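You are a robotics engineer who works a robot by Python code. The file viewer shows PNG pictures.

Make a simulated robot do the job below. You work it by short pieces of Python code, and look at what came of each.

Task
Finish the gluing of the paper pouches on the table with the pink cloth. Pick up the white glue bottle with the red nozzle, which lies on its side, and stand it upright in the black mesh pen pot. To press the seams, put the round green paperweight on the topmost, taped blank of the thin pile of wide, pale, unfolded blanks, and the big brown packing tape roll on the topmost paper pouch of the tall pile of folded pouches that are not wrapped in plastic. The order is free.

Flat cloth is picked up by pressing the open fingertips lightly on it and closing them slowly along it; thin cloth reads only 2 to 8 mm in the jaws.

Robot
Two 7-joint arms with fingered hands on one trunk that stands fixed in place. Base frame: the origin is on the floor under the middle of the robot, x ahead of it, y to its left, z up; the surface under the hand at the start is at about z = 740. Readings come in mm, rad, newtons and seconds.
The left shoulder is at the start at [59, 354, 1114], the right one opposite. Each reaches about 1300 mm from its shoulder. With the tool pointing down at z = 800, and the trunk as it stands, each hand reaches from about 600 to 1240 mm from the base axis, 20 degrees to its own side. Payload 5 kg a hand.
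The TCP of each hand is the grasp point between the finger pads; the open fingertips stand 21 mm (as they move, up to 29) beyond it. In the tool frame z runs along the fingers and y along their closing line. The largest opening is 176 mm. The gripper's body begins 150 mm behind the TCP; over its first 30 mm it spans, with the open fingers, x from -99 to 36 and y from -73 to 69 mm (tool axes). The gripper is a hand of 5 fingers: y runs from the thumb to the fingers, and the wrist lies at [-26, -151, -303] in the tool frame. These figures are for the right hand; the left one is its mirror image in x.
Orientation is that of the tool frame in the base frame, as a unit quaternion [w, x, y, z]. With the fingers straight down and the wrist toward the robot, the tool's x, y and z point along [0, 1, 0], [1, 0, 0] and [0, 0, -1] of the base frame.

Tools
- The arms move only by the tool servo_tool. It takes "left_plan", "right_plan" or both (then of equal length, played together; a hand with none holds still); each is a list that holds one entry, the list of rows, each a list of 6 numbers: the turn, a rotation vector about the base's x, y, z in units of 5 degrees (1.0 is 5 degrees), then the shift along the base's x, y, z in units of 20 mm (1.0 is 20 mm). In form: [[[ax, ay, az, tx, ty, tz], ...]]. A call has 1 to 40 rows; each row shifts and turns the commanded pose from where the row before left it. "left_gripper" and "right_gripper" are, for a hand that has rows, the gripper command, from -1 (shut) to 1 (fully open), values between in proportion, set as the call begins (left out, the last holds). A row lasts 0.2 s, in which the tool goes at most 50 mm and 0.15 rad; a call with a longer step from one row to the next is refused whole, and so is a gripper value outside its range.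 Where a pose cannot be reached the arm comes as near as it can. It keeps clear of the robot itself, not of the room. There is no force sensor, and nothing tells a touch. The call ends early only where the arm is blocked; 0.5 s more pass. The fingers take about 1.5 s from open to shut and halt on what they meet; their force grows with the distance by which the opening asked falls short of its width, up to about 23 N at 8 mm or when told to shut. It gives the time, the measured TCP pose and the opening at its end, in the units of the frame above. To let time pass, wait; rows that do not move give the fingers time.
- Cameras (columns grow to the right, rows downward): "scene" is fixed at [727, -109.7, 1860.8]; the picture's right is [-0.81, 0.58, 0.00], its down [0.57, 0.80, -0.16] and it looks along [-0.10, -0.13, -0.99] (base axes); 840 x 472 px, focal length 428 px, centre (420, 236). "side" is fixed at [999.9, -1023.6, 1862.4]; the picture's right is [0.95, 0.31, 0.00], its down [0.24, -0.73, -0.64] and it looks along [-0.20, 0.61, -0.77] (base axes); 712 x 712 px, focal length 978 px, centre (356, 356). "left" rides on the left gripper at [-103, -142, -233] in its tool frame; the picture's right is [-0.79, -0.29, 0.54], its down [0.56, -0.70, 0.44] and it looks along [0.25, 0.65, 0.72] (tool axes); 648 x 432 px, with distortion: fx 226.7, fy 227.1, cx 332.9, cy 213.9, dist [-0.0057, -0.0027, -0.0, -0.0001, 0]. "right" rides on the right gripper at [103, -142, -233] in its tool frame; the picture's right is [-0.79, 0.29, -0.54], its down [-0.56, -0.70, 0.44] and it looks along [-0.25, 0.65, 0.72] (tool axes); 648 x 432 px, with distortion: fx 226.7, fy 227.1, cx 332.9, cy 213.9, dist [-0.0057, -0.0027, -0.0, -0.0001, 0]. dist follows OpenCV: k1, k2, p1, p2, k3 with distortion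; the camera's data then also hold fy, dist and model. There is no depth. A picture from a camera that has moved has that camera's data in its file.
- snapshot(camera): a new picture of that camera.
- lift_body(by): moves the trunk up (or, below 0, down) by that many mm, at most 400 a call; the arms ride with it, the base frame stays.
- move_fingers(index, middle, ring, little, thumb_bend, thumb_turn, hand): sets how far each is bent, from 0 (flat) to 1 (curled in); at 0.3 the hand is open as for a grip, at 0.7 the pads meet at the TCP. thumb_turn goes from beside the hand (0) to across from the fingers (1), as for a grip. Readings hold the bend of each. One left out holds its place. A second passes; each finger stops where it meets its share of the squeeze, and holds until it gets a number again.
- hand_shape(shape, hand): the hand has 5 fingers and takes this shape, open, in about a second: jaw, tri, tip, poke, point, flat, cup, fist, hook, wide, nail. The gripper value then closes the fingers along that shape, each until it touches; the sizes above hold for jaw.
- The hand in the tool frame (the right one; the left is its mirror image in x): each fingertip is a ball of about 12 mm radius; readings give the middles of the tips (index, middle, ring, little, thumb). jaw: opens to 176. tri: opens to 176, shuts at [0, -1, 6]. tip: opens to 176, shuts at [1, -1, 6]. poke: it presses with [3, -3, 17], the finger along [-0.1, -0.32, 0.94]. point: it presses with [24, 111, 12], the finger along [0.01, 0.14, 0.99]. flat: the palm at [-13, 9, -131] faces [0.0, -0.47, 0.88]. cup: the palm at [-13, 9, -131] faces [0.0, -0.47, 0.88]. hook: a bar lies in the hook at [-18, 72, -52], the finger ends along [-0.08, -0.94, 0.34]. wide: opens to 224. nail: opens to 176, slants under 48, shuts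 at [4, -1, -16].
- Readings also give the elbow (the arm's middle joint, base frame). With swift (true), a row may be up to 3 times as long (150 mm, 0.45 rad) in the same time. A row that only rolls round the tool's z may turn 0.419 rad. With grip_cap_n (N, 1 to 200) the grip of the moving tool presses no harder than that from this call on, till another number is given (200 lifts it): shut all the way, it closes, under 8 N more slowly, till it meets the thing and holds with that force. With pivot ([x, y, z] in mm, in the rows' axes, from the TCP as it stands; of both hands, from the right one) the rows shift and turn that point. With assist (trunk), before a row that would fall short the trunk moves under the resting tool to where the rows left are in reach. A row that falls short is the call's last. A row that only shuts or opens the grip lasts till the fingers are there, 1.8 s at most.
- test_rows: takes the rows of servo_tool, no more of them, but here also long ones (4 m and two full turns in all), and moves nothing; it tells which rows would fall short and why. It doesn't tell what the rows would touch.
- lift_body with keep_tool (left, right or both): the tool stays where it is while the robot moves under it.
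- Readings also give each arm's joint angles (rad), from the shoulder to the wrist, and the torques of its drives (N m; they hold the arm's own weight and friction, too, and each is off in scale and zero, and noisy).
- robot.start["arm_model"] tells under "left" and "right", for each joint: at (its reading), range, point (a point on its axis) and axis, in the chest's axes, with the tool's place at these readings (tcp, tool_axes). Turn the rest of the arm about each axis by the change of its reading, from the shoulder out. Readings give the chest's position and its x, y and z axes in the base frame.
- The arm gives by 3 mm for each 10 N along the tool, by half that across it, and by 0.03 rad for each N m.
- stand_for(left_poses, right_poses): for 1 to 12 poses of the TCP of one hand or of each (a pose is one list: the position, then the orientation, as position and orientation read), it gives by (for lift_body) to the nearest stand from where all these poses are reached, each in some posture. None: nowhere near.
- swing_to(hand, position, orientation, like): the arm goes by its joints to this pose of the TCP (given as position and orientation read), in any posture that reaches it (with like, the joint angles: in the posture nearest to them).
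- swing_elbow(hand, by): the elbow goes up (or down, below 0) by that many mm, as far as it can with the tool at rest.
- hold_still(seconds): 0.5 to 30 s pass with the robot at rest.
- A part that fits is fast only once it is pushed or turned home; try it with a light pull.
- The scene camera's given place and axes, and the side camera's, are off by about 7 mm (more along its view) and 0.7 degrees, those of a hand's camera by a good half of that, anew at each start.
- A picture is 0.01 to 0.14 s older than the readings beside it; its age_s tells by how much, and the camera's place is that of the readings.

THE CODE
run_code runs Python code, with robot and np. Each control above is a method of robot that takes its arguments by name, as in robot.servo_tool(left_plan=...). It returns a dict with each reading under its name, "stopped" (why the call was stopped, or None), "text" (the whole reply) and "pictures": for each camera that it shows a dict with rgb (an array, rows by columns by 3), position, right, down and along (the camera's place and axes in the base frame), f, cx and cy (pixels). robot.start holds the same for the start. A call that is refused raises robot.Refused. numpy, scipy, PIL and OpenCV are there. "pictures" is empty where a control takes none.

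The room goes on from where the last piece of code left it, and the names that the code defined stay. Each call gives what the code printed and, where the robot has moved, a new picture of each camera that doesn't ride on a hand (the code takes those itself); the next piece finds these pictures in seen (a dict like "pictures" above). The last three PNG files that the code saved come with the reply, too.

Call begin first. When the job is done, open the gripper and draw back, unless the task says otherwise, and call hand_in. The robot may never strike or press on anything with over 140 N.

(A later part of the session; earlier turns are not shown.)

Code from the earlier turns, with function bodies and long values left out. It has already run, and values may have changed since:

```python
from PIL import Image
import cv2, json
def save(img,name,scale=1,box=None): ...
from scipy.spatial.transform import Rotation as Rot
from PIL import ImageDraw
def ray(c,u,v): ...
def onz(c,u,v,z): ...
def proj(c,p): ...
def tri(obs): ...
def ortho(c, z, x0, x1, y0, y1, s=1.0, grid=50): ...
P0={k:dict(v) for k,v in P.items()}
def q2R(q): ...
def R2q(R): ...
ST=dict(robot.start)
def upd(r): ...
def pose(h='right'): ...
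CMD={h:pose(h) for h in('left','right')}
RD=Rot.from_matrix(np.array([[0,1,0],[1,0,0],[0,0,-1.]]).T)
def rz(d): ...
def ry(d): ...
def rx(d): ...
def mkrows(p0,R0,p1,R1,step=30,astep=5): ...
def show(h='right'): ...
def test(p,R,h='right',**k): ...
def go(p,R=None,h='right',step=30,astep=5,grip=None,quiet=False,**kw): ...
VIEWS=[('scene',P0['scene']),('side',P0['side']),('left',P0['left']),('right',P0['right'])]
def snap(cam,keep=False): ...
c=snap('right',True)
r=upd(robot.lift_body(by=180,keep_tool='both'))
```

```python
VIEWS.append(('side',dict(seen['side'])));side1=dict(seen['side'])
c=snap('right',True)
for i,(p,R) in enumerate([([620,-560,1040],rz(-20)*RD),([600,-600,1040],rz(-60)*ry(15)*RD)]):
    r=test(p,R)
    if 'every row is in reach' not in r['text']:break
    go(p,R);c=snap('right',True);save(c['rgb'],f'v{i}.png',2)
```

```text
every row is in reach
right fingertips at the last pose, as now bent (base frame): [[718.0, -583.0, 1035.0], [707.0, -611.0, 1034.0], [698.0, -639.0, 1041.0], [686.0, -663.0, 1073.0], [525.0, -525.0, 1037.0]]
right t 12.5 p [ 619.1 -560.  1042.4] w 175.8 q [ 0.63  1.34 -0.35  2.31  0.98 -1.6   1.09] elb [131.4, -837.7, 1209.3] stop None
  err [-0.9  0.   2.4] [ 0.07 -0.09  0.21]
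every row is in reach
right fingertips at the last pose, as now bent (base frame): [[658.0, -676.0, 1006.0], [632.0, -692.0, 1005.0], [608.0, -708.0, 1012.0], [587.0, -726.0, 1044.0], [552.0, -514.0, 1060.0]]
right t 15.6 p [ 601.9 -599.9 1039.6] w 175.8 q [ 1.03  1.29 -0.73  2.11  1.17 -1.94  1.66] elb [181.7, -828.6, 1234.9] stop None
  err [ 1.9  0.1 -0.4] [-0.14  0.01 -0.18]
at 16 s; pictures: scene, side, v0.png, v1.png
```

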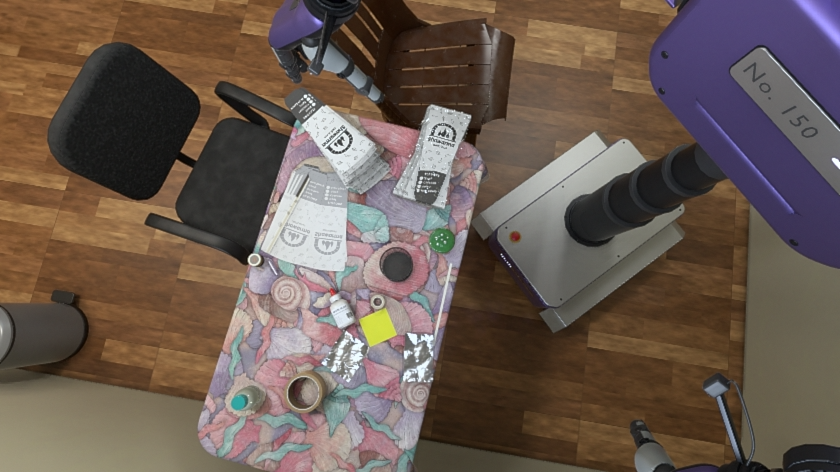

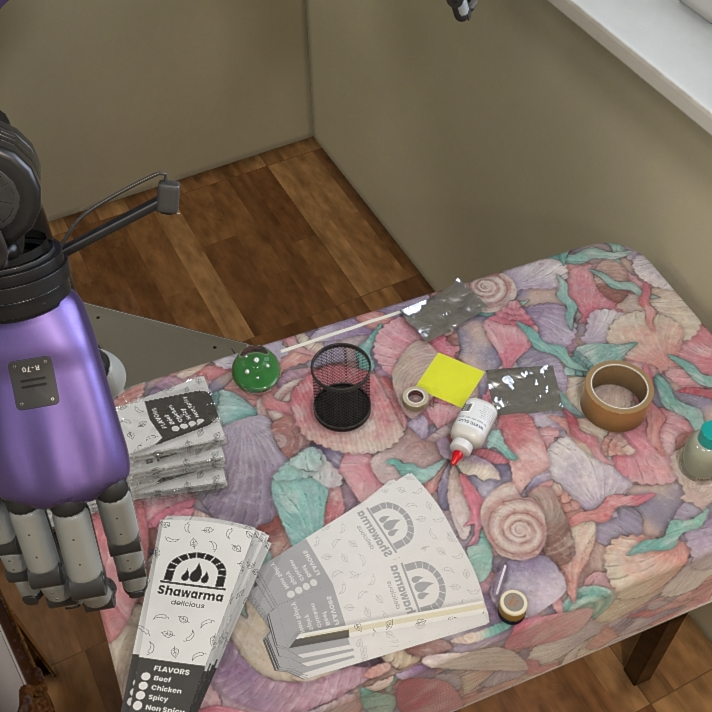

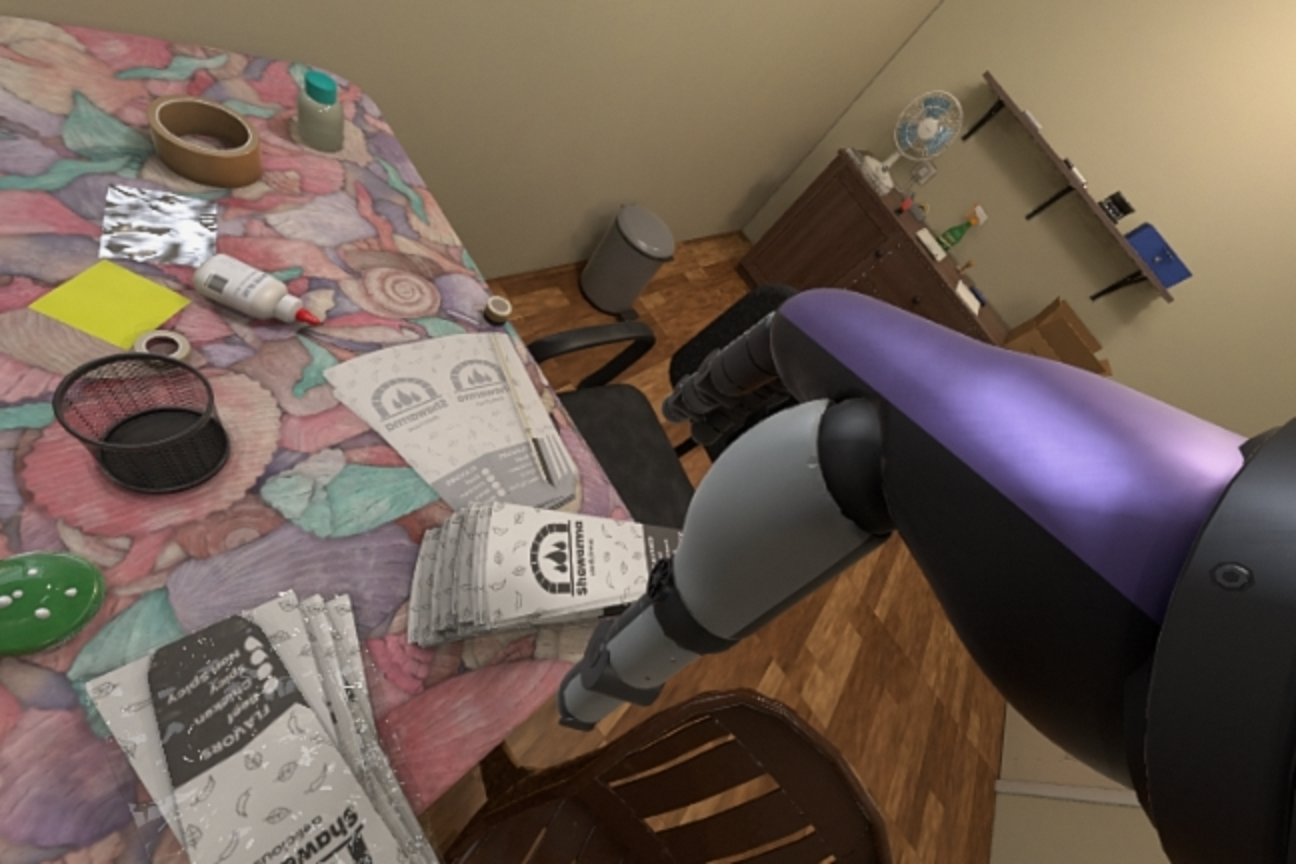

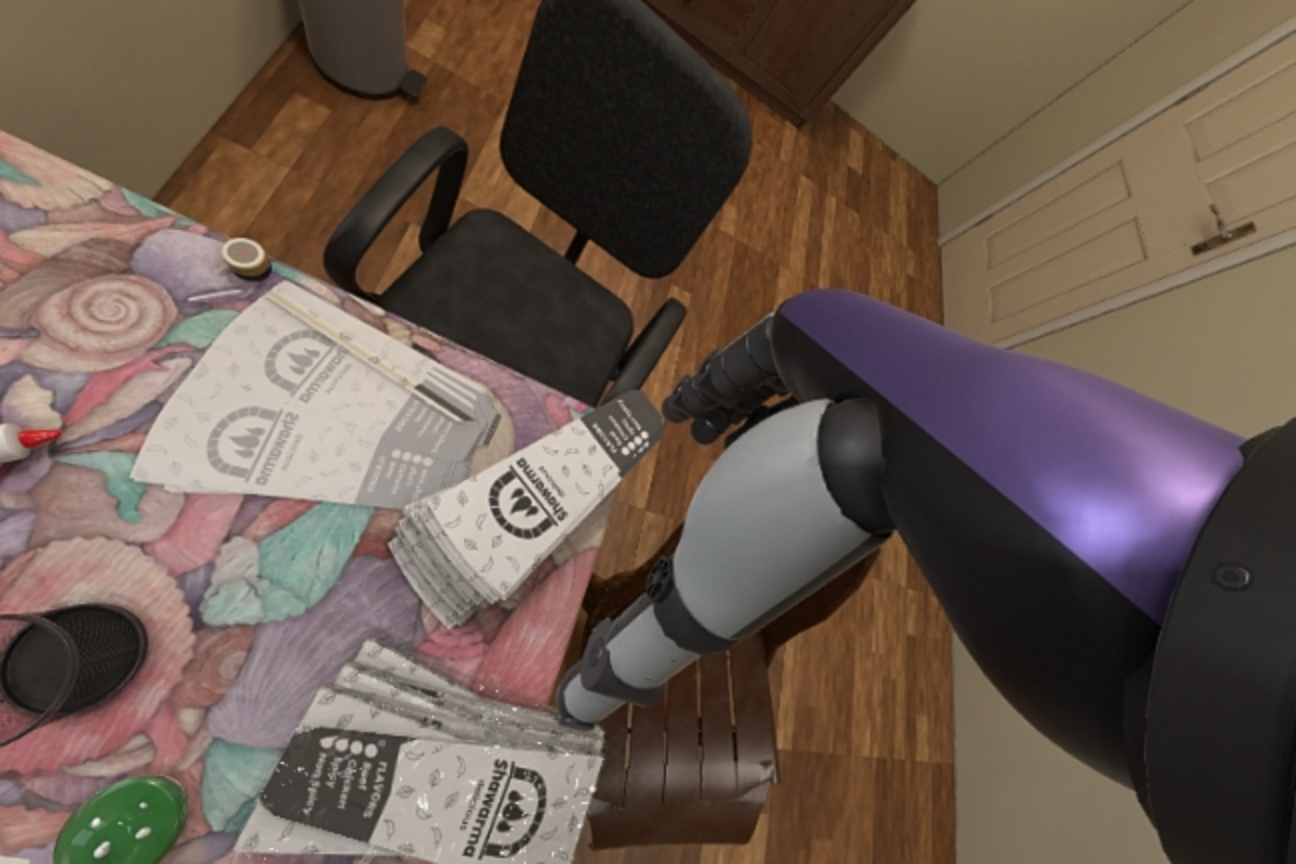

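```python
VIEWS.append(('side',dict(seen['side'])));side2=dict(seen['side']);scene2=dict(seen['scene'])
for i,(p,R) in enumerate([([600,-380,960],RD),([760,-330,930],rz(20)*ry(15)*RD),([930,-300,900],ry(20)*RD)]):
    r=test(p,R)
    if 'every row is in reach' not in r['text']:break
    go(p,R);c=snap('right',True);save(c['rgb'],f'v{i}.png',2)
```

```text
every row is in reach
right fingertips at the last pose, as now bent (base frame): [[700.0, -368.0, 953.0], [701.0, -398.0, 952.0], [701.0, -427.0, 959.0], [698.0, -454.0, 991.0], [499.0, -380.0, 955.0]]
right t 18.7 p [ 600.3 -381.1  960.5] w 175.8 q [ 0.94  1.18 -0.9   2.43  0.85 -1.49  1.11] elb [217.0, -804.0, 1178.6] stop None
  err [ 0.3 -1.1  0.5] [-0.08  0.08  0.32]
every row is in reach
right fingertips at the last pose, as now bent (base frame): [[845.0, -286.0, 897.0], [856.0, -314.0, 895.0], [867.0, -341.0, 902.0], [881.0, -364.0, 934.0], [666.0, -362.0, 951.0]]
right t 20.4 p [ 761.3 -328.9  928.5] w 175.8 q [ 1.16  0.78 -1.    1.77  1.13 -1.53  0.47] elb [380.2, -684.2, 1149.9] stop None
  err [ 1.3  1.1 -1.5] [-0.29  1.4   0.31]
every row is in reach
right fingertips at the last pose, as now bent (base frame): [[1021.0, -290.0, 862.0], [1021.0, -320.0, 861.0], [1023.0, -349.0, 867.0], [1030.0, -376.0, 899.0], [831.0, -299.0, 928.0]]
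right t 22.0 p [ 927.6 -298.7  900.4] w 175.8 q [ 1.29  0.46 -1.04  1.18  0.96 -1.52  0.58] elb [470.7, -550.2, 1165.4] stop None
  err [-2.4  1.3  0.4] [-0.21 -0.37 -0.7 ]
at 22 s; pictures: scene, side, v0.png, v1.png, v2.png
```

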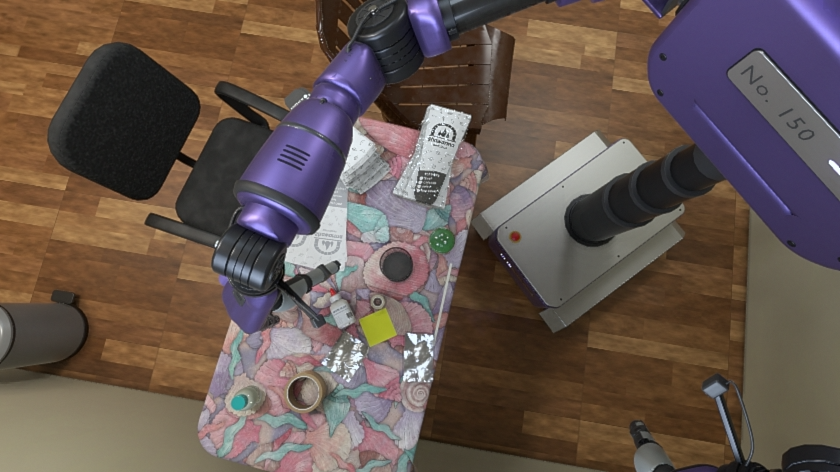

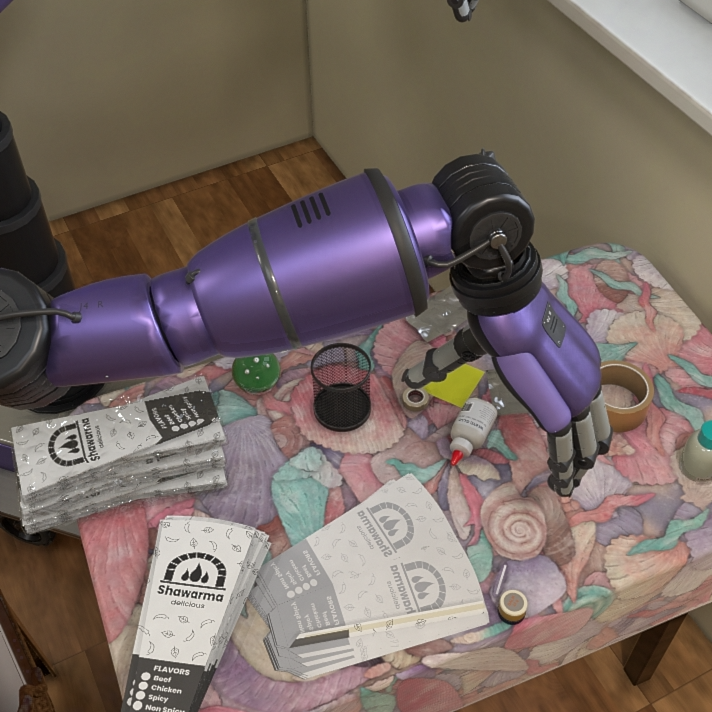

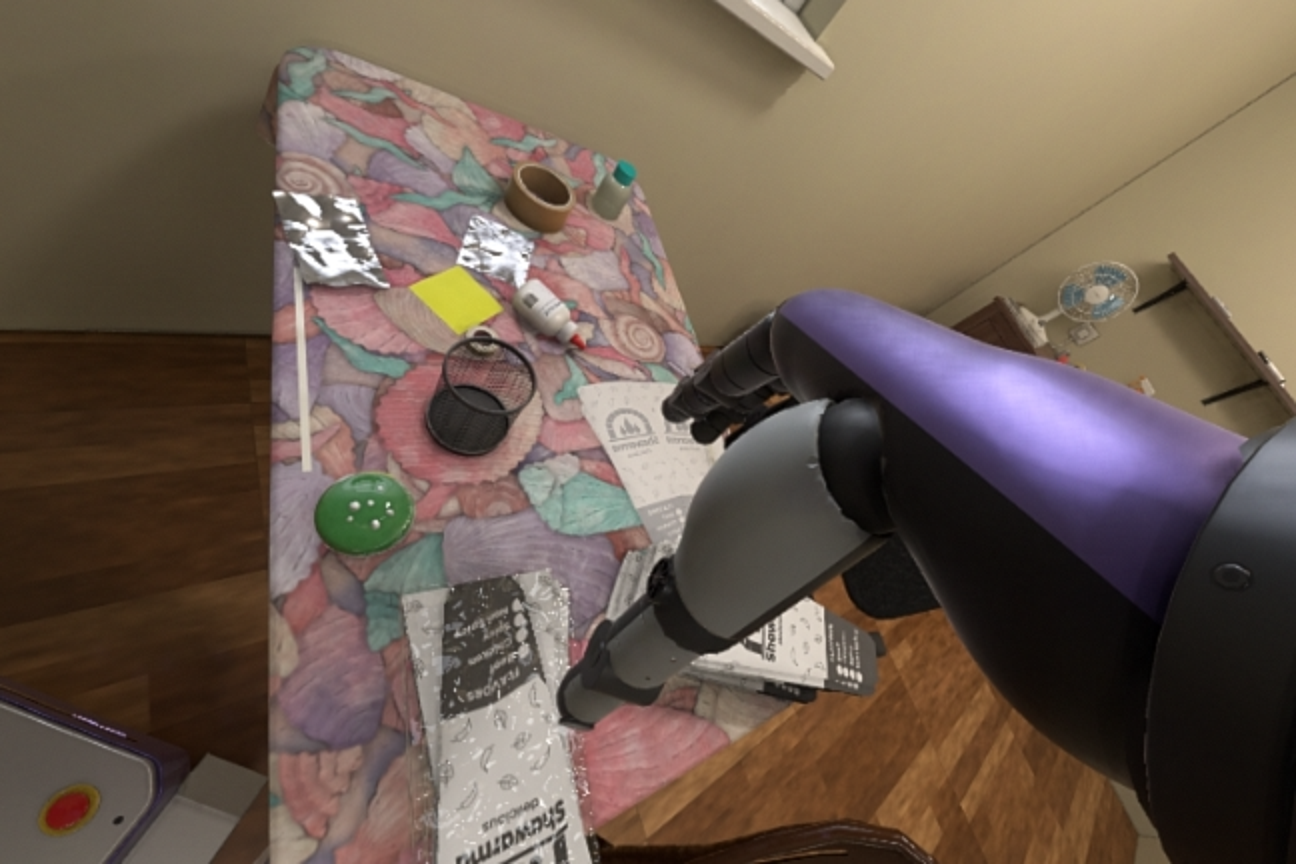

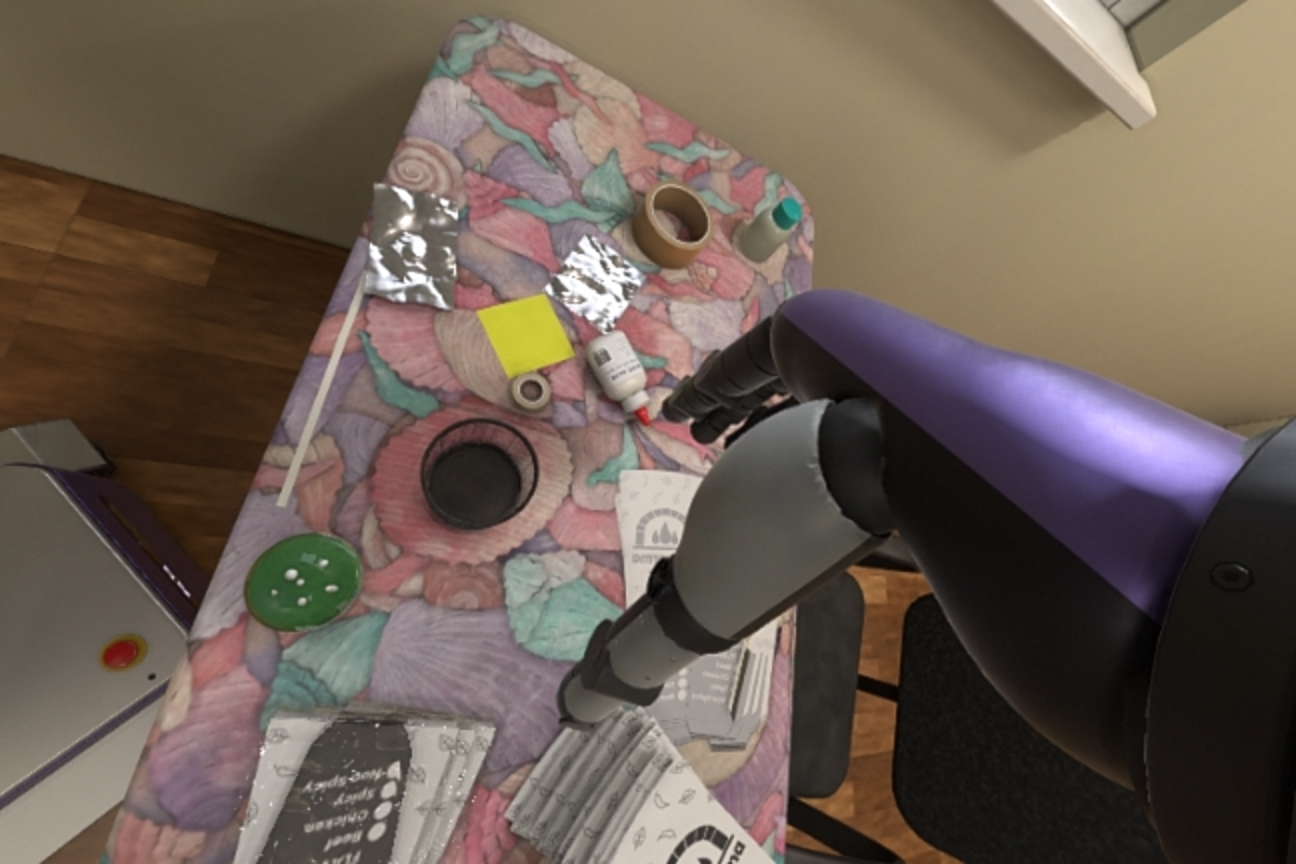

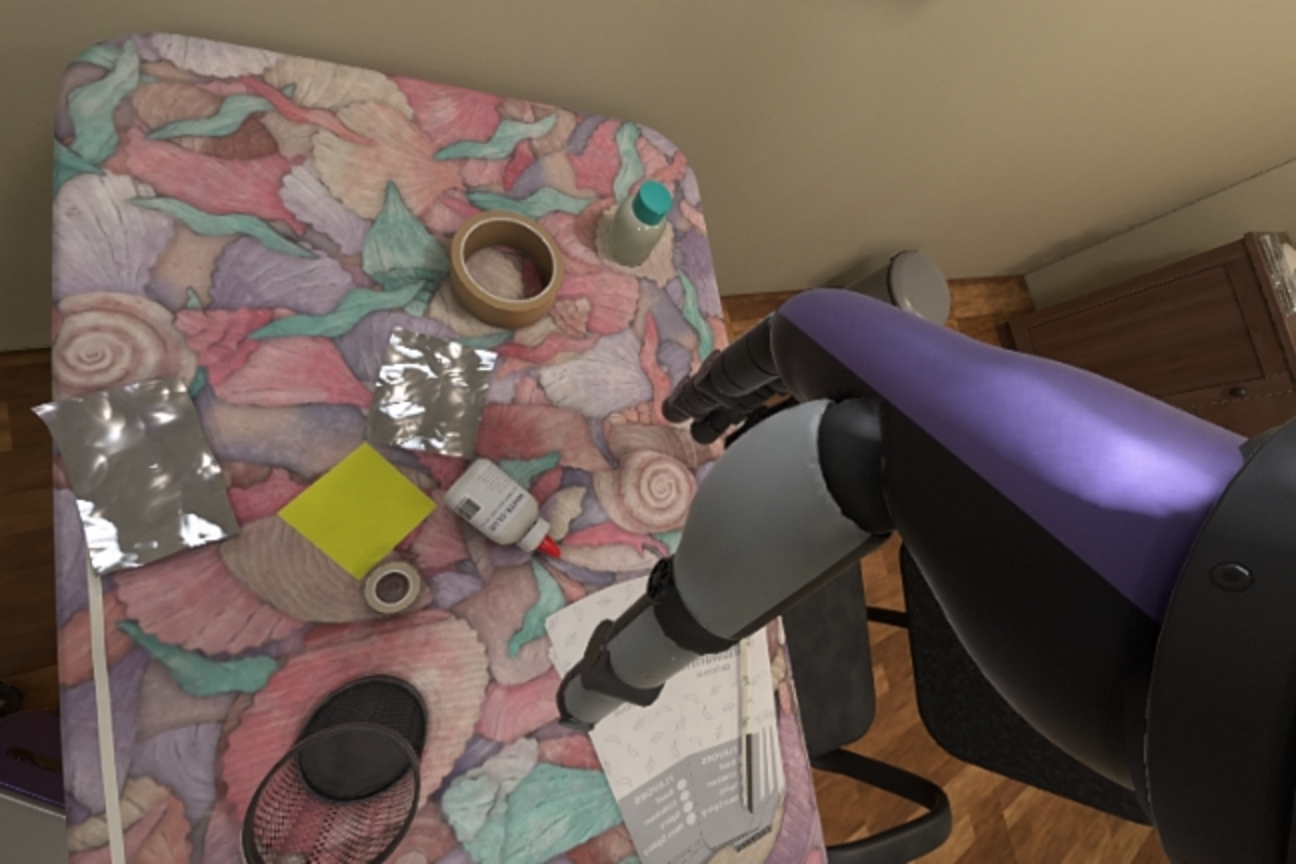

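```python
from scipy.optimize import least_squares
print([(k,np.round(c['position'])) for k,c in VIEWS])
X0,X1,Y0,Y1=330,1380,-760,250
def og(c,z=740):
    return np.array(ortho(c,z,X0,X1,Y0,Y1,1.0,grid=0))
VV=[('scene',scene2),('side',side2),('side',side1)]+[(k,c) for k,c in VIEWS if k in('left','right')]
O=[og(c) for k,c in VV]
def feat(im):
    f=im.astype(np.float32)
    return cv2.GaussianBlur(f,(0,0),1.5)-cv2.GaussianBlur(f,(0,0),10)
F=[feat(o) for o in O]
from matplotlib.path import Path
```

```text
[('scene', array([ 727., -110., 1861.])), ('side', array([ 1000., -1024.,  1862.])), ('left', array([ 654.,  -54., 1276.])), ('right', array([ 542., -504., 1254.])), ('left', array([ 498.,  178., 1313.])), ('right', array([ 704., -316., 1234.])), ('side', array([ 1000., -1024.,  1862.])), ('side', array([ 1000., -1024.,  1862.])), ('right', array([ 704., -318., 1232.])), ('right', array([ 521., -415., 1276.])), ('right', array([ 653., -480., 1300.])), ('side', array([ 1000., -1024.,  1862.])), ('right', array([ 458., -278., 1193.])), ('right', array([ 661., -256., 1193.])), ('right', array([ 872., -195., 1166.]))]
Traceback (most recent call last):
  File "code9", line 13, in <module>
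    from matplotlib.path import Path
ModuleNotFoundError: No module named 'matplotlib'
at 22 s; pictures: none, as the robot has not moved
```

```python
def w2o(x,y): return (Y1-y-.5,X1-x-.5)
def o2w(c,r): return (X1-r-.5,Y1-c-.5)
mask=np.zeros(O[0].shape[:2],np.uint8)
cv2.fillPoly(mask,[np.array([w2o(*p) for p in [(1050,210),(1350,-150),(720,-720),(360,-340)]],np.int32)],1)
mask=cv2.erode(mask,np.ones((51,51),np.uint8))
pts=[(c,r) for r in range(40,mask.shape[0]-40,30) for c in range(40,mask.shape[1]-40,30) if mask[r,c]]
ref=0;h=24;s=26
obs=[]
for j,(c,r) in enumerate(pts):
    if r-h-s<0 or c-h-s<0 or r+h+s>=mask.shape[0] or c+h+s>=mask.shape[1]:continue
    T=F[ref][r-h:r+h+1,c-h:c+h+1]
    x,y=o2w(c,r)
    # skip raised things
    if any(np.hypot(x-a,y-b)<d for a,b,d in[(1085,-106,85),(1200,-175,70),(900,-225,75),(715,-230,85),(577,-217,65),(950,-120,75),(810,-10,85),(650,-520,105),(650,-620,105),(520,-370,115),(420,-440,115),(810,-185,40)]):continue
    ob=[(ref,proj(VV[ref][1],[x,y,740]))]
    for i in range(1,len(VV)):
        S=F[i][r-h-s:r+h+s+1,c-h-s:c+h+s+1]
        m=cv2.matchTemplate(S,T,cv2.TM_CCOEFF_NORMED)
        _,mx,_,(a,b)=cv2.minMaxLoc(m)
        if mx<0.8 or a in(0,2*s) or b in(0,2*s):continue
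        da=0.5*(m[b,a-1]-m[b,a+1])/(m[b,a-1]-2*mx+m[b,a+1]);db=0.5*(m[b-1,a]-m[b+1,a])/(m[b-1,a]-2*mx+m[b+1,a])
        xx,yy=o2w(c+a+da-s,r+b+db-s)
        uv=proj(VV[i][1],[xx,yy,740]);H,W=VV[i][1]['rgb'].shape[:2]
        if 10<uv[0]<W-10 and 10<uv[1]<H-10: ob.append((i,uv))
    if len(ob)>=3:obs.append(((x,y),ob))
print(len(obs),np.bincount([i for _,ob in obs for i,_ in ob]))
names=['scene','side','left','right']
def corr(c,d):
    A=np.array([c['right'],c['down'],c['along']]).T
    A=Rot.from_matrix(A).as_matrix()
    c2=dict(c);c2['position']=np.array(c['position'])+A@d[:3]
    B=A@Rot.from_rotvec(np.radians(d[3:6])).as_matrix()
    c2['right'],c2['down'],c2['along']=B.T
    return c2
idx=[[(j,uv) for j,(_,ob) in enumerate(obs) for i2,uv in ob if i2==i] for i in range(len(VV))]
J=[np.array([j for j,_ in l],int) for l in idx]
def nrm(c,uv):
    out=[]
    A=Rot.from_matrix(np.array([c['right'],c['down'],c['along']]).T).as_matrix()
    return np.array([A.T@ray(c,*q)[1] for q in uv])
DN=[nrm(VV[i][1],[uv for _,uv in idx[i]]) for i in range(len(VV))]
def res(x,full=False):
    z=740+x[24];Pw=[];Ws=[]
    acc=np.zeros((len(obs),2));n=np.zeros(len(obs))
    for i,(k,c) in enumerate(VV):
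        d=x[6*names.index(k):6*names.index(k)+6].copy()
        if k in('left','right'): d=d+x[25+6*i:31+6*i]
        c2=corr(c,d);B=np.array([c2['right'],c2['down'],c2['along']]).T
        D=DN[i]@B.T;o=c2['position'];p=(o+D*((z-o[2])/D[:,2])[:,None])[:,:2]
        Pw.append(p);np.add.at(acc,J[i],p);np.add.at(n,J[i],1)
    m=acc/n[:,None]
    rr=[(p-m[J[i]]) for i,p in enumerate(Pw)]
    if full:return rr,m
    sig=np.array([5,5,7,.5,.5,.5]*2+[3,3,3,.3,.3,.3]*2+[5]+[.5,.5,.5,.08,.08,.08]*len(VV))
    r=np.concatenate([a.ravel() for a in rr])/1.2
    r=np.sign(r)*np.sqrt(np.log1p(r*r))
    return np.concatenate([r,x/sig])
sol=least_squares(res,np.zeros(25+6*len(VV)))
x=sol.x
for i,k in enumerate(names):print(k,x[6*i:6*i+6].round(2))
print('z',740+x[24])
rr,m=res(x,True);print([round(float(np.median(np.linalg.norm(a,axis=1))),2) for a in rr])
print(x[25:].reshape(-1,6).round(2))
CAL={k:x[6*i:6*i+6] for i,k in enumerate(names)}
CV=[corr(c,CAL[k]+(x[25+6*i:31+6*i] if k in('left','right') else 0)) for i,(k,c) in enumerate(VV)]
ZT=740+x[24]
```

```text
184 [184 167 150 134 167 119 155 155 142  93 141 105 128]
scene [ -2.27  -8.7  -10.89  -0.17   0.03   0.08]
side [-0.67  1.06 11.38  0.15 -0.44  0.26]
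left [ 2.82 -0.46  8.4   0.09  0.06 -0.2 ]
right [ 5.03  3.55 -0.32  0.04  0.06  0.01]
z 741.3888606785783
[0.25, 0.55, 0.54, 0.32, 0.29, 0.32, 0.17, 0.21, 0.28, 0.26, 0.31, 0.2, 0.26]
[[-0.   -0.   -0.    0.    0.   -0.  ]
 [-0.   -0.    0.    0.    0.    0.  ]
 [-0.   -0.    0.   -0.   -0.   -0.  ]
 [ 0.1  -0.17  0.45  0.02 -0.05 -0.05]
 [ 0.32 -0.03 -0.37  0.02  0.06  0.12]
 [-0.03  0.16 -0.22 -0.02  0.05  0.04]
 [-0.29  0.2   0.43  0.01  0.01 -0.05]
 [-0.47 -0.29  0.27  0.04  0.01  0.01]
 [-0.25  0.02 -0.04 -0.   -0.05  0.08]
 [ 0.37  0.29  0.12 -0.04  0.05 -0.03]
 [ 0.3  -0.33  0.16  0.07  0.08 -0.01]
 [-0.    0.37  0.1  -0.13 -0.04 -0.04]
 [ 0.16 -0.13 -0.69  0.04 -0.11 -0.07]]
at 22 s; pictures: none, as the robot has not moved
```

```python
def snap(cam,keep=False):
    c=dict(robot.snapshot(camera=cam)['pictures'][cam]);return corr(c,CAL[cam])
def seenc(cam): return corr(dict(seen[cam]),CAL[cam])
def circ(c,r,n=60,axis=(0,0,1)):
    a=np.array(axis,float);a/=np.linalg.norm(a)
    u=np.cross(a,[0,0,1.]) if abs(a[2])<.9 else np.cross(a,[1.,0,0]);u/=np.linalg.norm(u);v=np.cross(a,u)
    t=np.linspace(0,2*np.pi,n);return np.array(c)+r*(np.outer(np.cos(t),u)+np.outer(np.sin(t),v))
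def crop(c,p,rad=70,size=400,curves=(),label=''):
    p=np.array(p,float);d=p-c['position'];D=np.linalg.norm(d);a=d/D
    up=np.array([0,0,1.]) if abs(a[2])<.97 else np.array([1.,0,0])
    r=np.cross(a,up);r/=np.linalg.norm(r);dn=np.cross(a,r)
    f=size/2/rad*D
    vc=dict(position=c['position'],right=r,down=dn,along=a,f=f,cx=size/2-.5,cy=size/2-.5)
    U,V=np.meshgrid(np.arange(size),np.arange(size))
    Pw=c['position']+D*(a+((U-vc['cx'])/f)[...,None]*r+((V-vc['cy'])/f)[...,None]*dn)
    uv=proj(c,Pw).astype(np.float32)
    vc['rgb']=cv2.remap(np.ascontiguousarray(c['rgb']),uv[...,0],uv[...,1],cv2.INTER_CUBIC)
    im=Image.fromarray(vc['rgb']);dr=ImageDraw.Draw(im)
    for cu in curves:
        dr.line([tuple(q) for q in proj(vc,cu)],fill=(0,255,255),width=1)
    dr.text((3,3),label+' el %.0f az %.0f'%(np.degrees(np.arcsin(-a[2])),np.degrees(np.arctan2(a[1],a[0]))),fill=(255,255,0))
    return im,vc
def sheet(cs,p,name,rad=70,size=400,curves=(),cols=3):
    ims=[crop(c,p,rad,size,curves,str(i)) for i,c in enumerate(cs)]
    rows=(len(ims)+cols-1)//cols
    S=Image.new('RGB',(min(cols,len(ims))*size,rows*size))
    for i,(im,_) in enumerate(ims):S.paste(im,((i%cols)*size,(i//cols)*size))
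    S.save(name);return [v for _,v in ims]
print([(i,k,np.round(CV[i]['position'])) for i,(k,c) in enumerate(VV)])
vb=sheet([CV[i] for i in(1,3,6,8,11,12)],[897,-230,762],'a.png',75,440)
vp=sheet([CV[i] for i in(1,3,6,8,10,11)],[715,-230,790],'b.png',85,440)
vw=sheet([CV[i] for i in(0,1,8,9,10,11)],[577,-217,755],'c.png',55,440)
```

```text
[(0, 'scene', array([ 725., -117., 1873.])), (1, 'side', array([  997., -1018.,  1853.])), (2, 'side', array([  997., -1018.,  1853.])), (3, 'left', array([ 660.,  -54., 1268.])), (4, 'right', array([ 541., -510., 1256.])), (5, 'left', array([ 502.,  178., 1306.])), (6, 'right', array([ 703., -322., 1235.])), (7, 'right', array([ 703., -323., 1233.])), (8, 'right', array([ 518., -420., 1277.])), (9, 'right', array([ 647., -483., 1302.])), (10, 'right', array([ 457., -283., 1194.])), (11, 'right', array([ 662., -263., 1194.])), (12, 'right', array([ 871., -200., 1168.]))]
at 22 s; pictures: a.png, b.png, c.png
```

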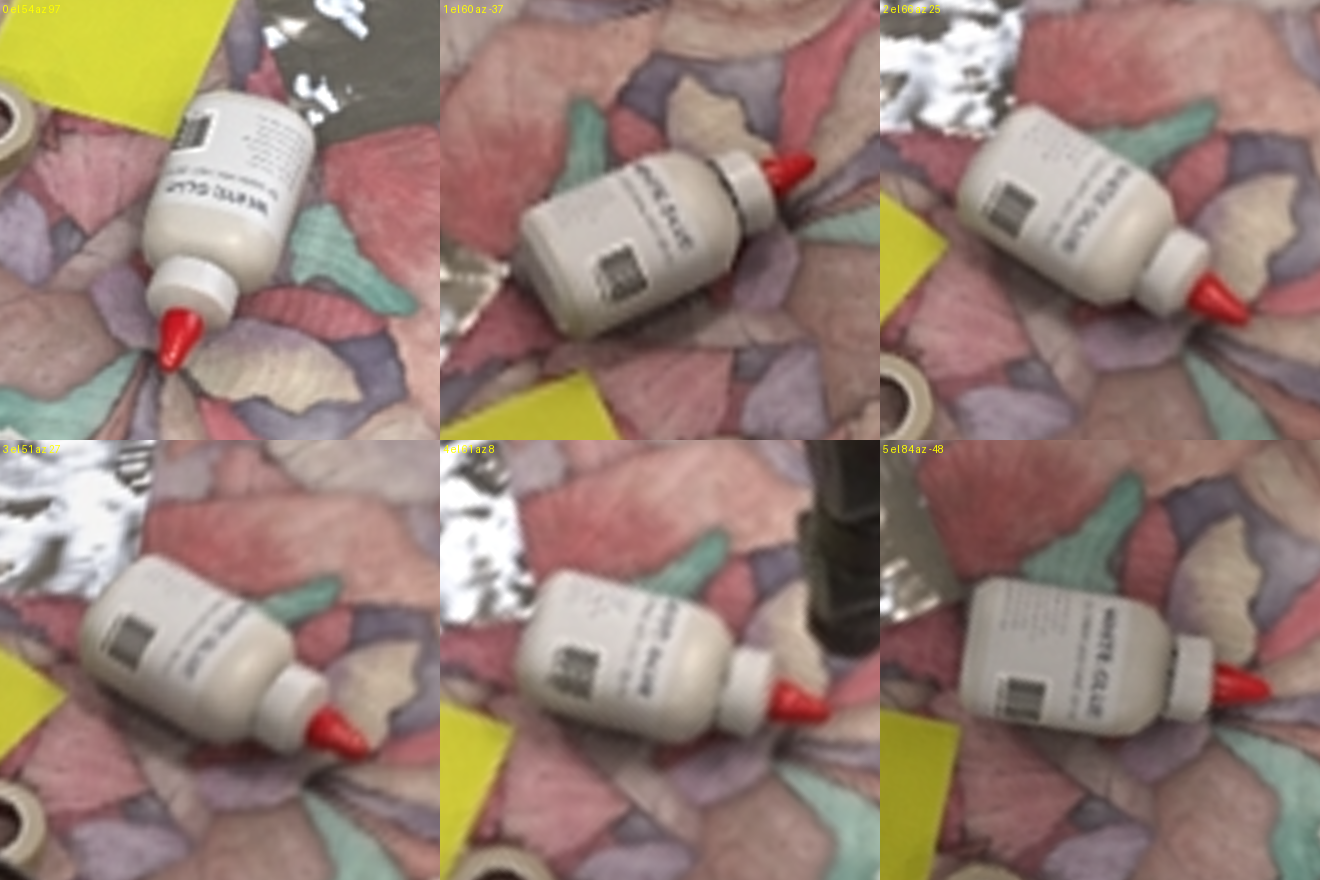

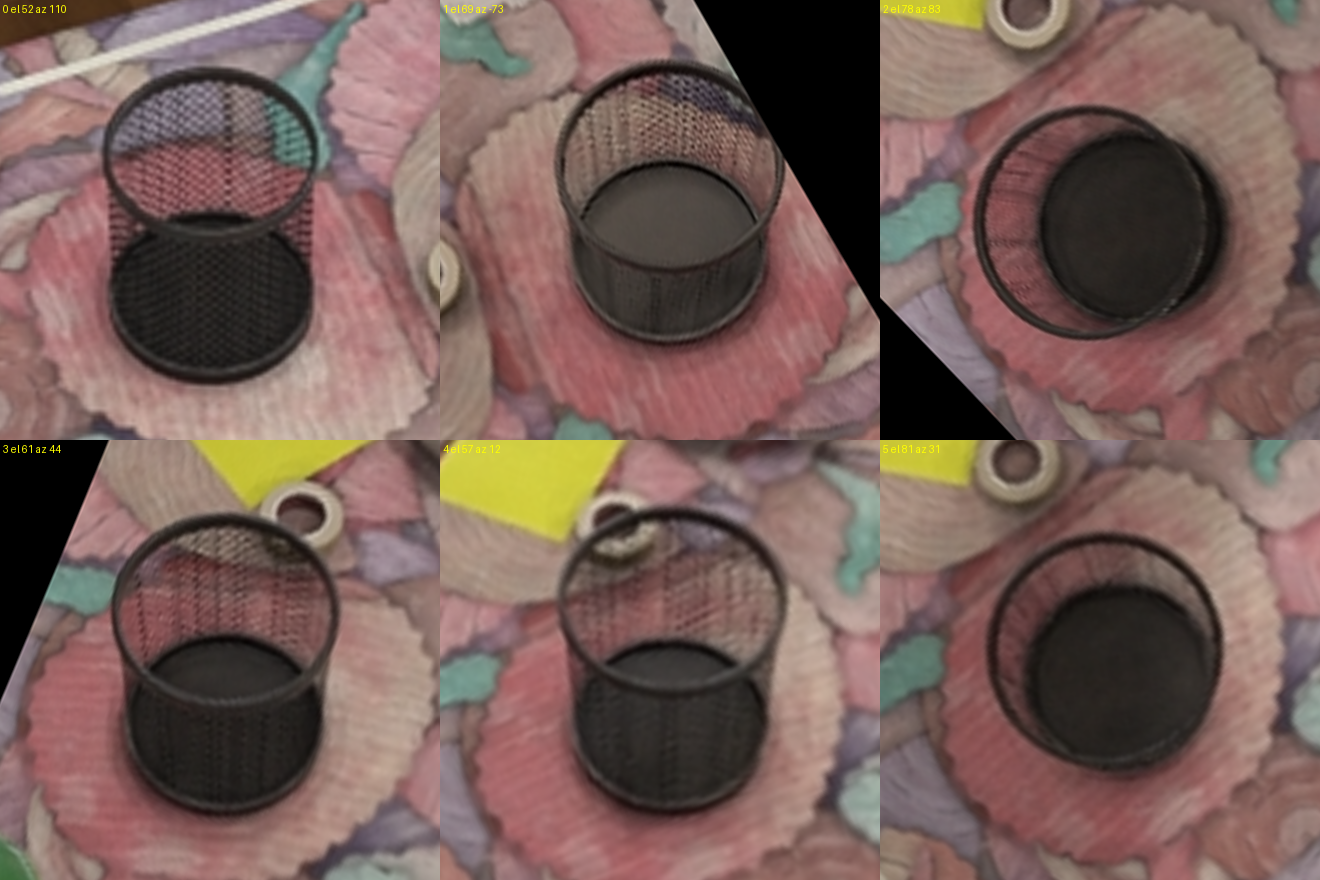

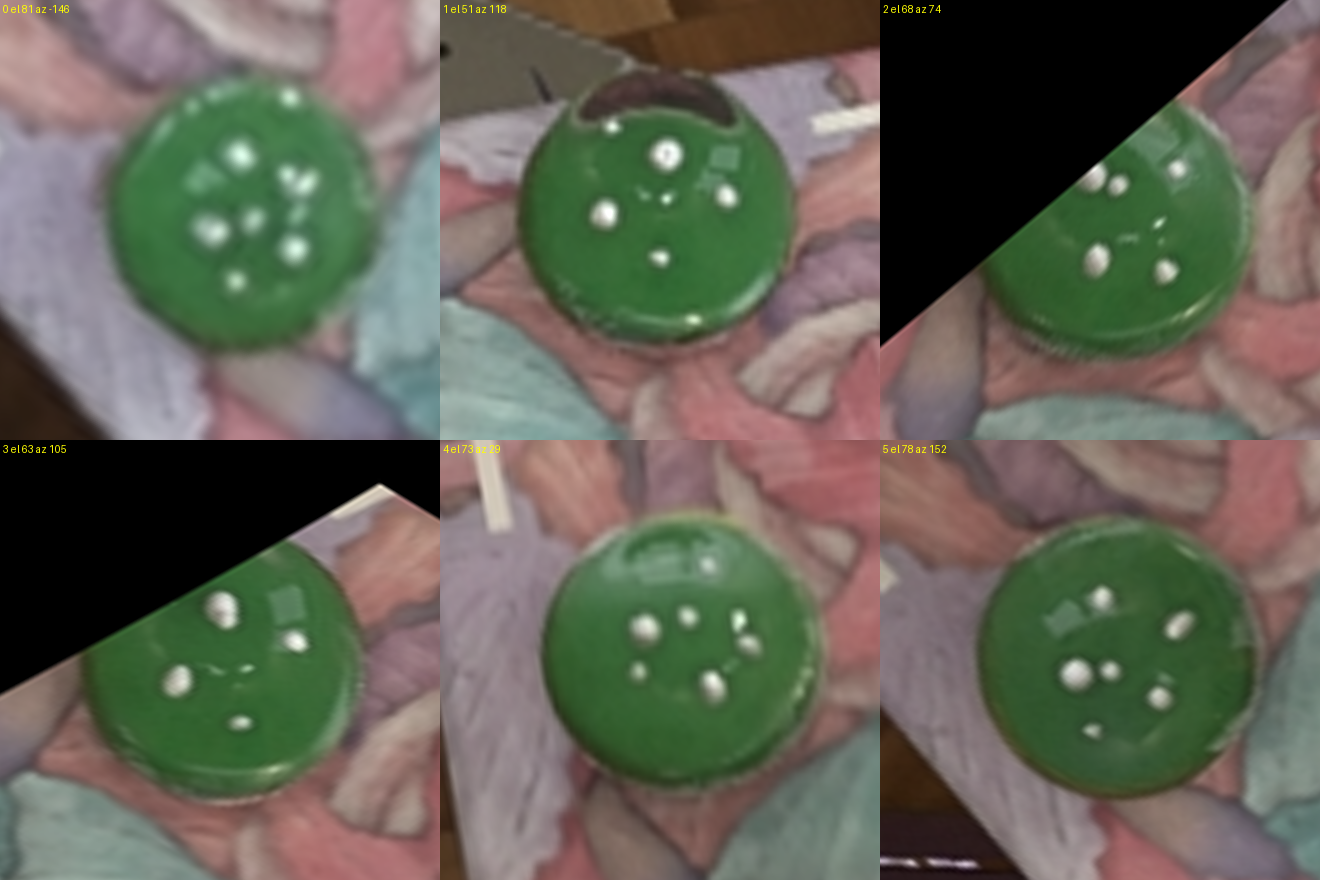

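```python
print('nozzle tip',tri([(vb[0],171,368),(vb[1],813-440,161),(vb[2],1248-880,315),(vb[3],367,749-440),(vb[4],828-440,712-440),(vb[5],1270-880,690-440)]))
print('pot top',tri([(vp[0],211,154),(vp[1],670-440,167),(vp[2],1090-880,222),(vp[3],226,608-440),(vp[4],673-440,600-440),(vp[5],1105-880,652-440)]))
print('pot bot',tri([(vp[0],211,297),(vp[1],669-440,252),(vp[2],1134-880,228),(vp[3],224,723-440),(vp[4],671-440,725-440)]))
go([900,-420,1000],ry(10)*RD)
RL=rz(-40)*ry(-35)*RD
r=test([700,110,830],RL,'left')
```

```text
nozzle tip (array([ 887.54783495, -289.25832171,  757.25877953]), [0.7, 1.2, 1.0, 0.4, 0.5, 0.8])
pot top (array([ 712.79187607, -234.9353414 ,  834.11646298]), [0.7, 1.0, 0.8, 1.2, 0.5, 1.1])
pot bot (array([ 712.7274501 , -234.76100293,  744.66330199]), [0.5, 1.0, 0.7, 0.3, 0.6])
right t 24.1 p [ 898.1 -420.9  998.3] w 175.8 q [ 1.27  0.75 -0.96  1.5   1.   -1.5   0.58] elb [397.7, -673.3, 1189.0] stop None
  err [-1.9 -0.9 -1.7] [-0.15 -0.92  0.18]
every row is in reach
left fingertips at the last pose, as now bent (base frame): [[759.0, 46.0, 883.0], [778.0, 69.0, 882.0], [794.0, 93.0, 889.0], [796.0, 127.0, 913.0], [638.0, 161.0, 770.0]]
at 24 s; pictures: scene, side
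```

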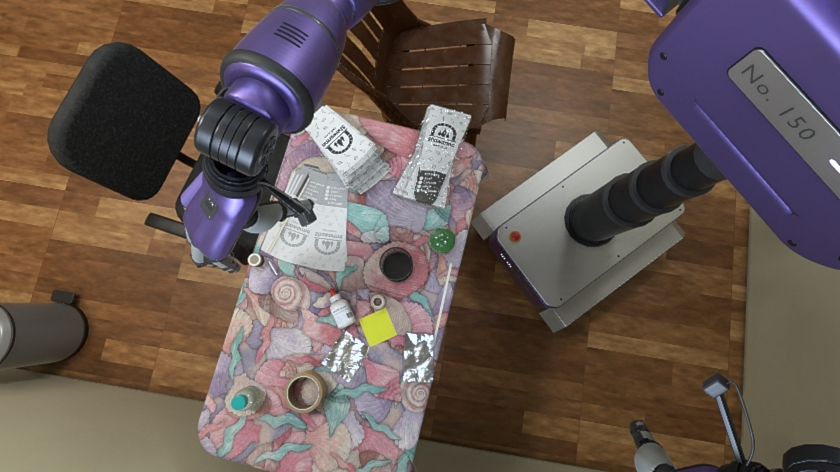

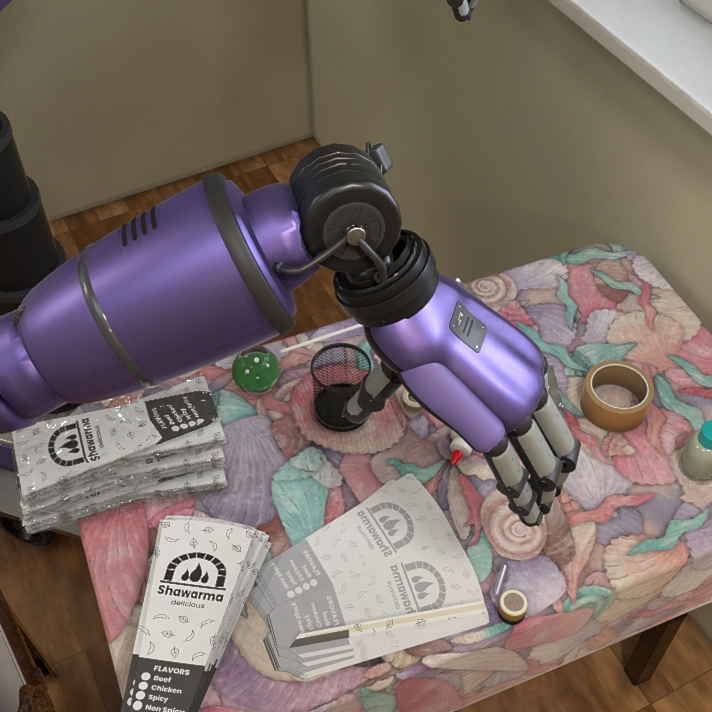

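```python
RL=rz(-50)*ry(-45)*RD
go([680,110,900],RL,'left',grip=-0.6)
r=test([700,40,830],RL,'left')
go([700,40,830],RL,'left')
robot.hold_still(seconds=0.5)
cl1=snap('left');print(cl1['position']);save(cl1['rgb'],'l.png',2)
```

```text
left t 28.1 p [679.6 108.1 900.1] w 34.7 q [ 0.73  1.   -1.18  2.14 -0.34 -0.2   1.34] elb [229.0, 758.3, 1073.1] stop None
  err [-0.4 -1.9  0.1] [0.11 0.3  0.02]
every row is in reach
left fingertips at the last pose, as now bent (base frame): [[709.0, 15.0, 846.0], [731.0, 34.0, 846.0], [750.0, 56.0, 852.0], [762.0, 83.0, 869.0], [688.0, 56.0, 804.0]]
left t 29.6 p [697.9  42.8 827.8] w 34.6 q [ 0.65  0.81 -1.18  1.98 -0.45 -0.21  1.31] elb [254.2, 692.1, 1001.4] stop None
  err [-2.1  2.8 -2.2] [ 0.15 -0.25  0.24]
[453.74478431 172.80923918 888.35417815]
at 30 s; pictures: scene, side, l.png
```

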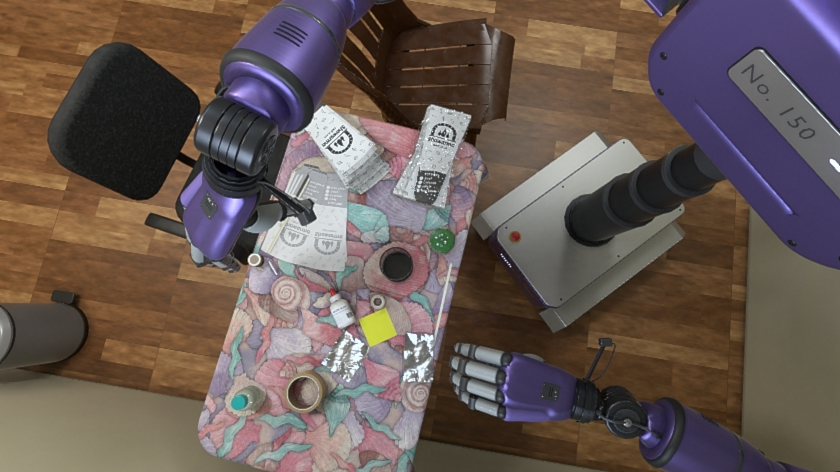

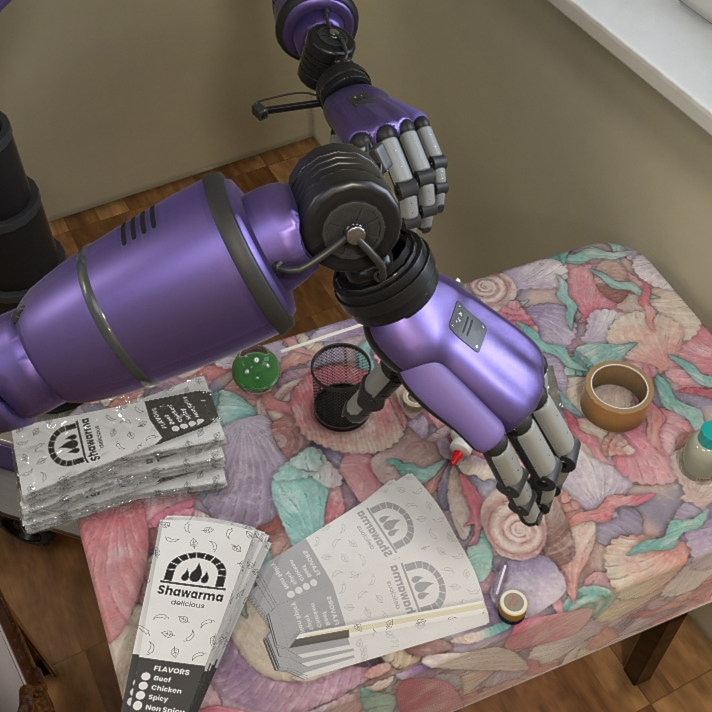

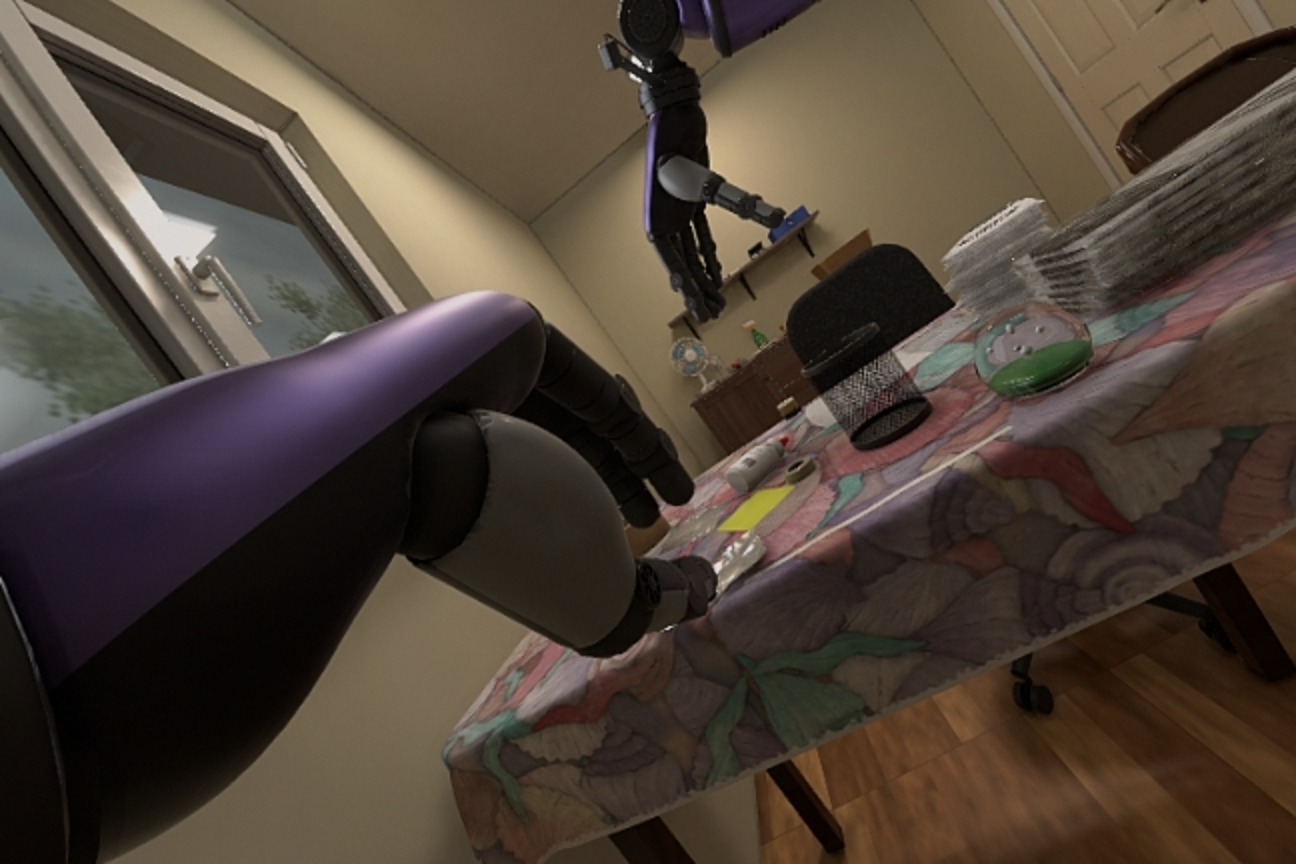

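```python
cur=[circ([577,-219,741],31),circ([577,-219,761],34.5)]
im,v1=crop(cl1,[577,-219,761],60,600);im2,v2=crop(cl1,[640,-560,780],120,600)
S=Image.new('RGB',(1200,600));S.paste(im,(0,0));S.paste(im2,(600,0));S.save('a.png')
vt=sheet([CV[i] for i in(0,1,4,8,9,10)],[640,-590,800],'b.png',150,440)
vr=sheet([CV[i] for i in(0,1,3,8,11,12)],[1081,-108,765],'c.png',75,440)
for u,v in[(1125,125),(1200,70),(1285,30)]:
    o,d=ray(cl1,u/2,v/2);print([(o+d*t).round() for t in(800,900,1000)])
```

```text
[array([ 505., -624.,  840.]), array([ 512., -724.,  834.]), array([ 518., -823.,  828.])]
[array([ 442., -626.,  845.]), array([ 440., -726.,  840.]), array([ 439., -826.,  834.])]
[array([ 388., -623.,  833.]), array([ 379., -722.,  826.]), array([ 371., -821.,  819.])]
at 30 s; pictures: a.png, b.png, c.png
```

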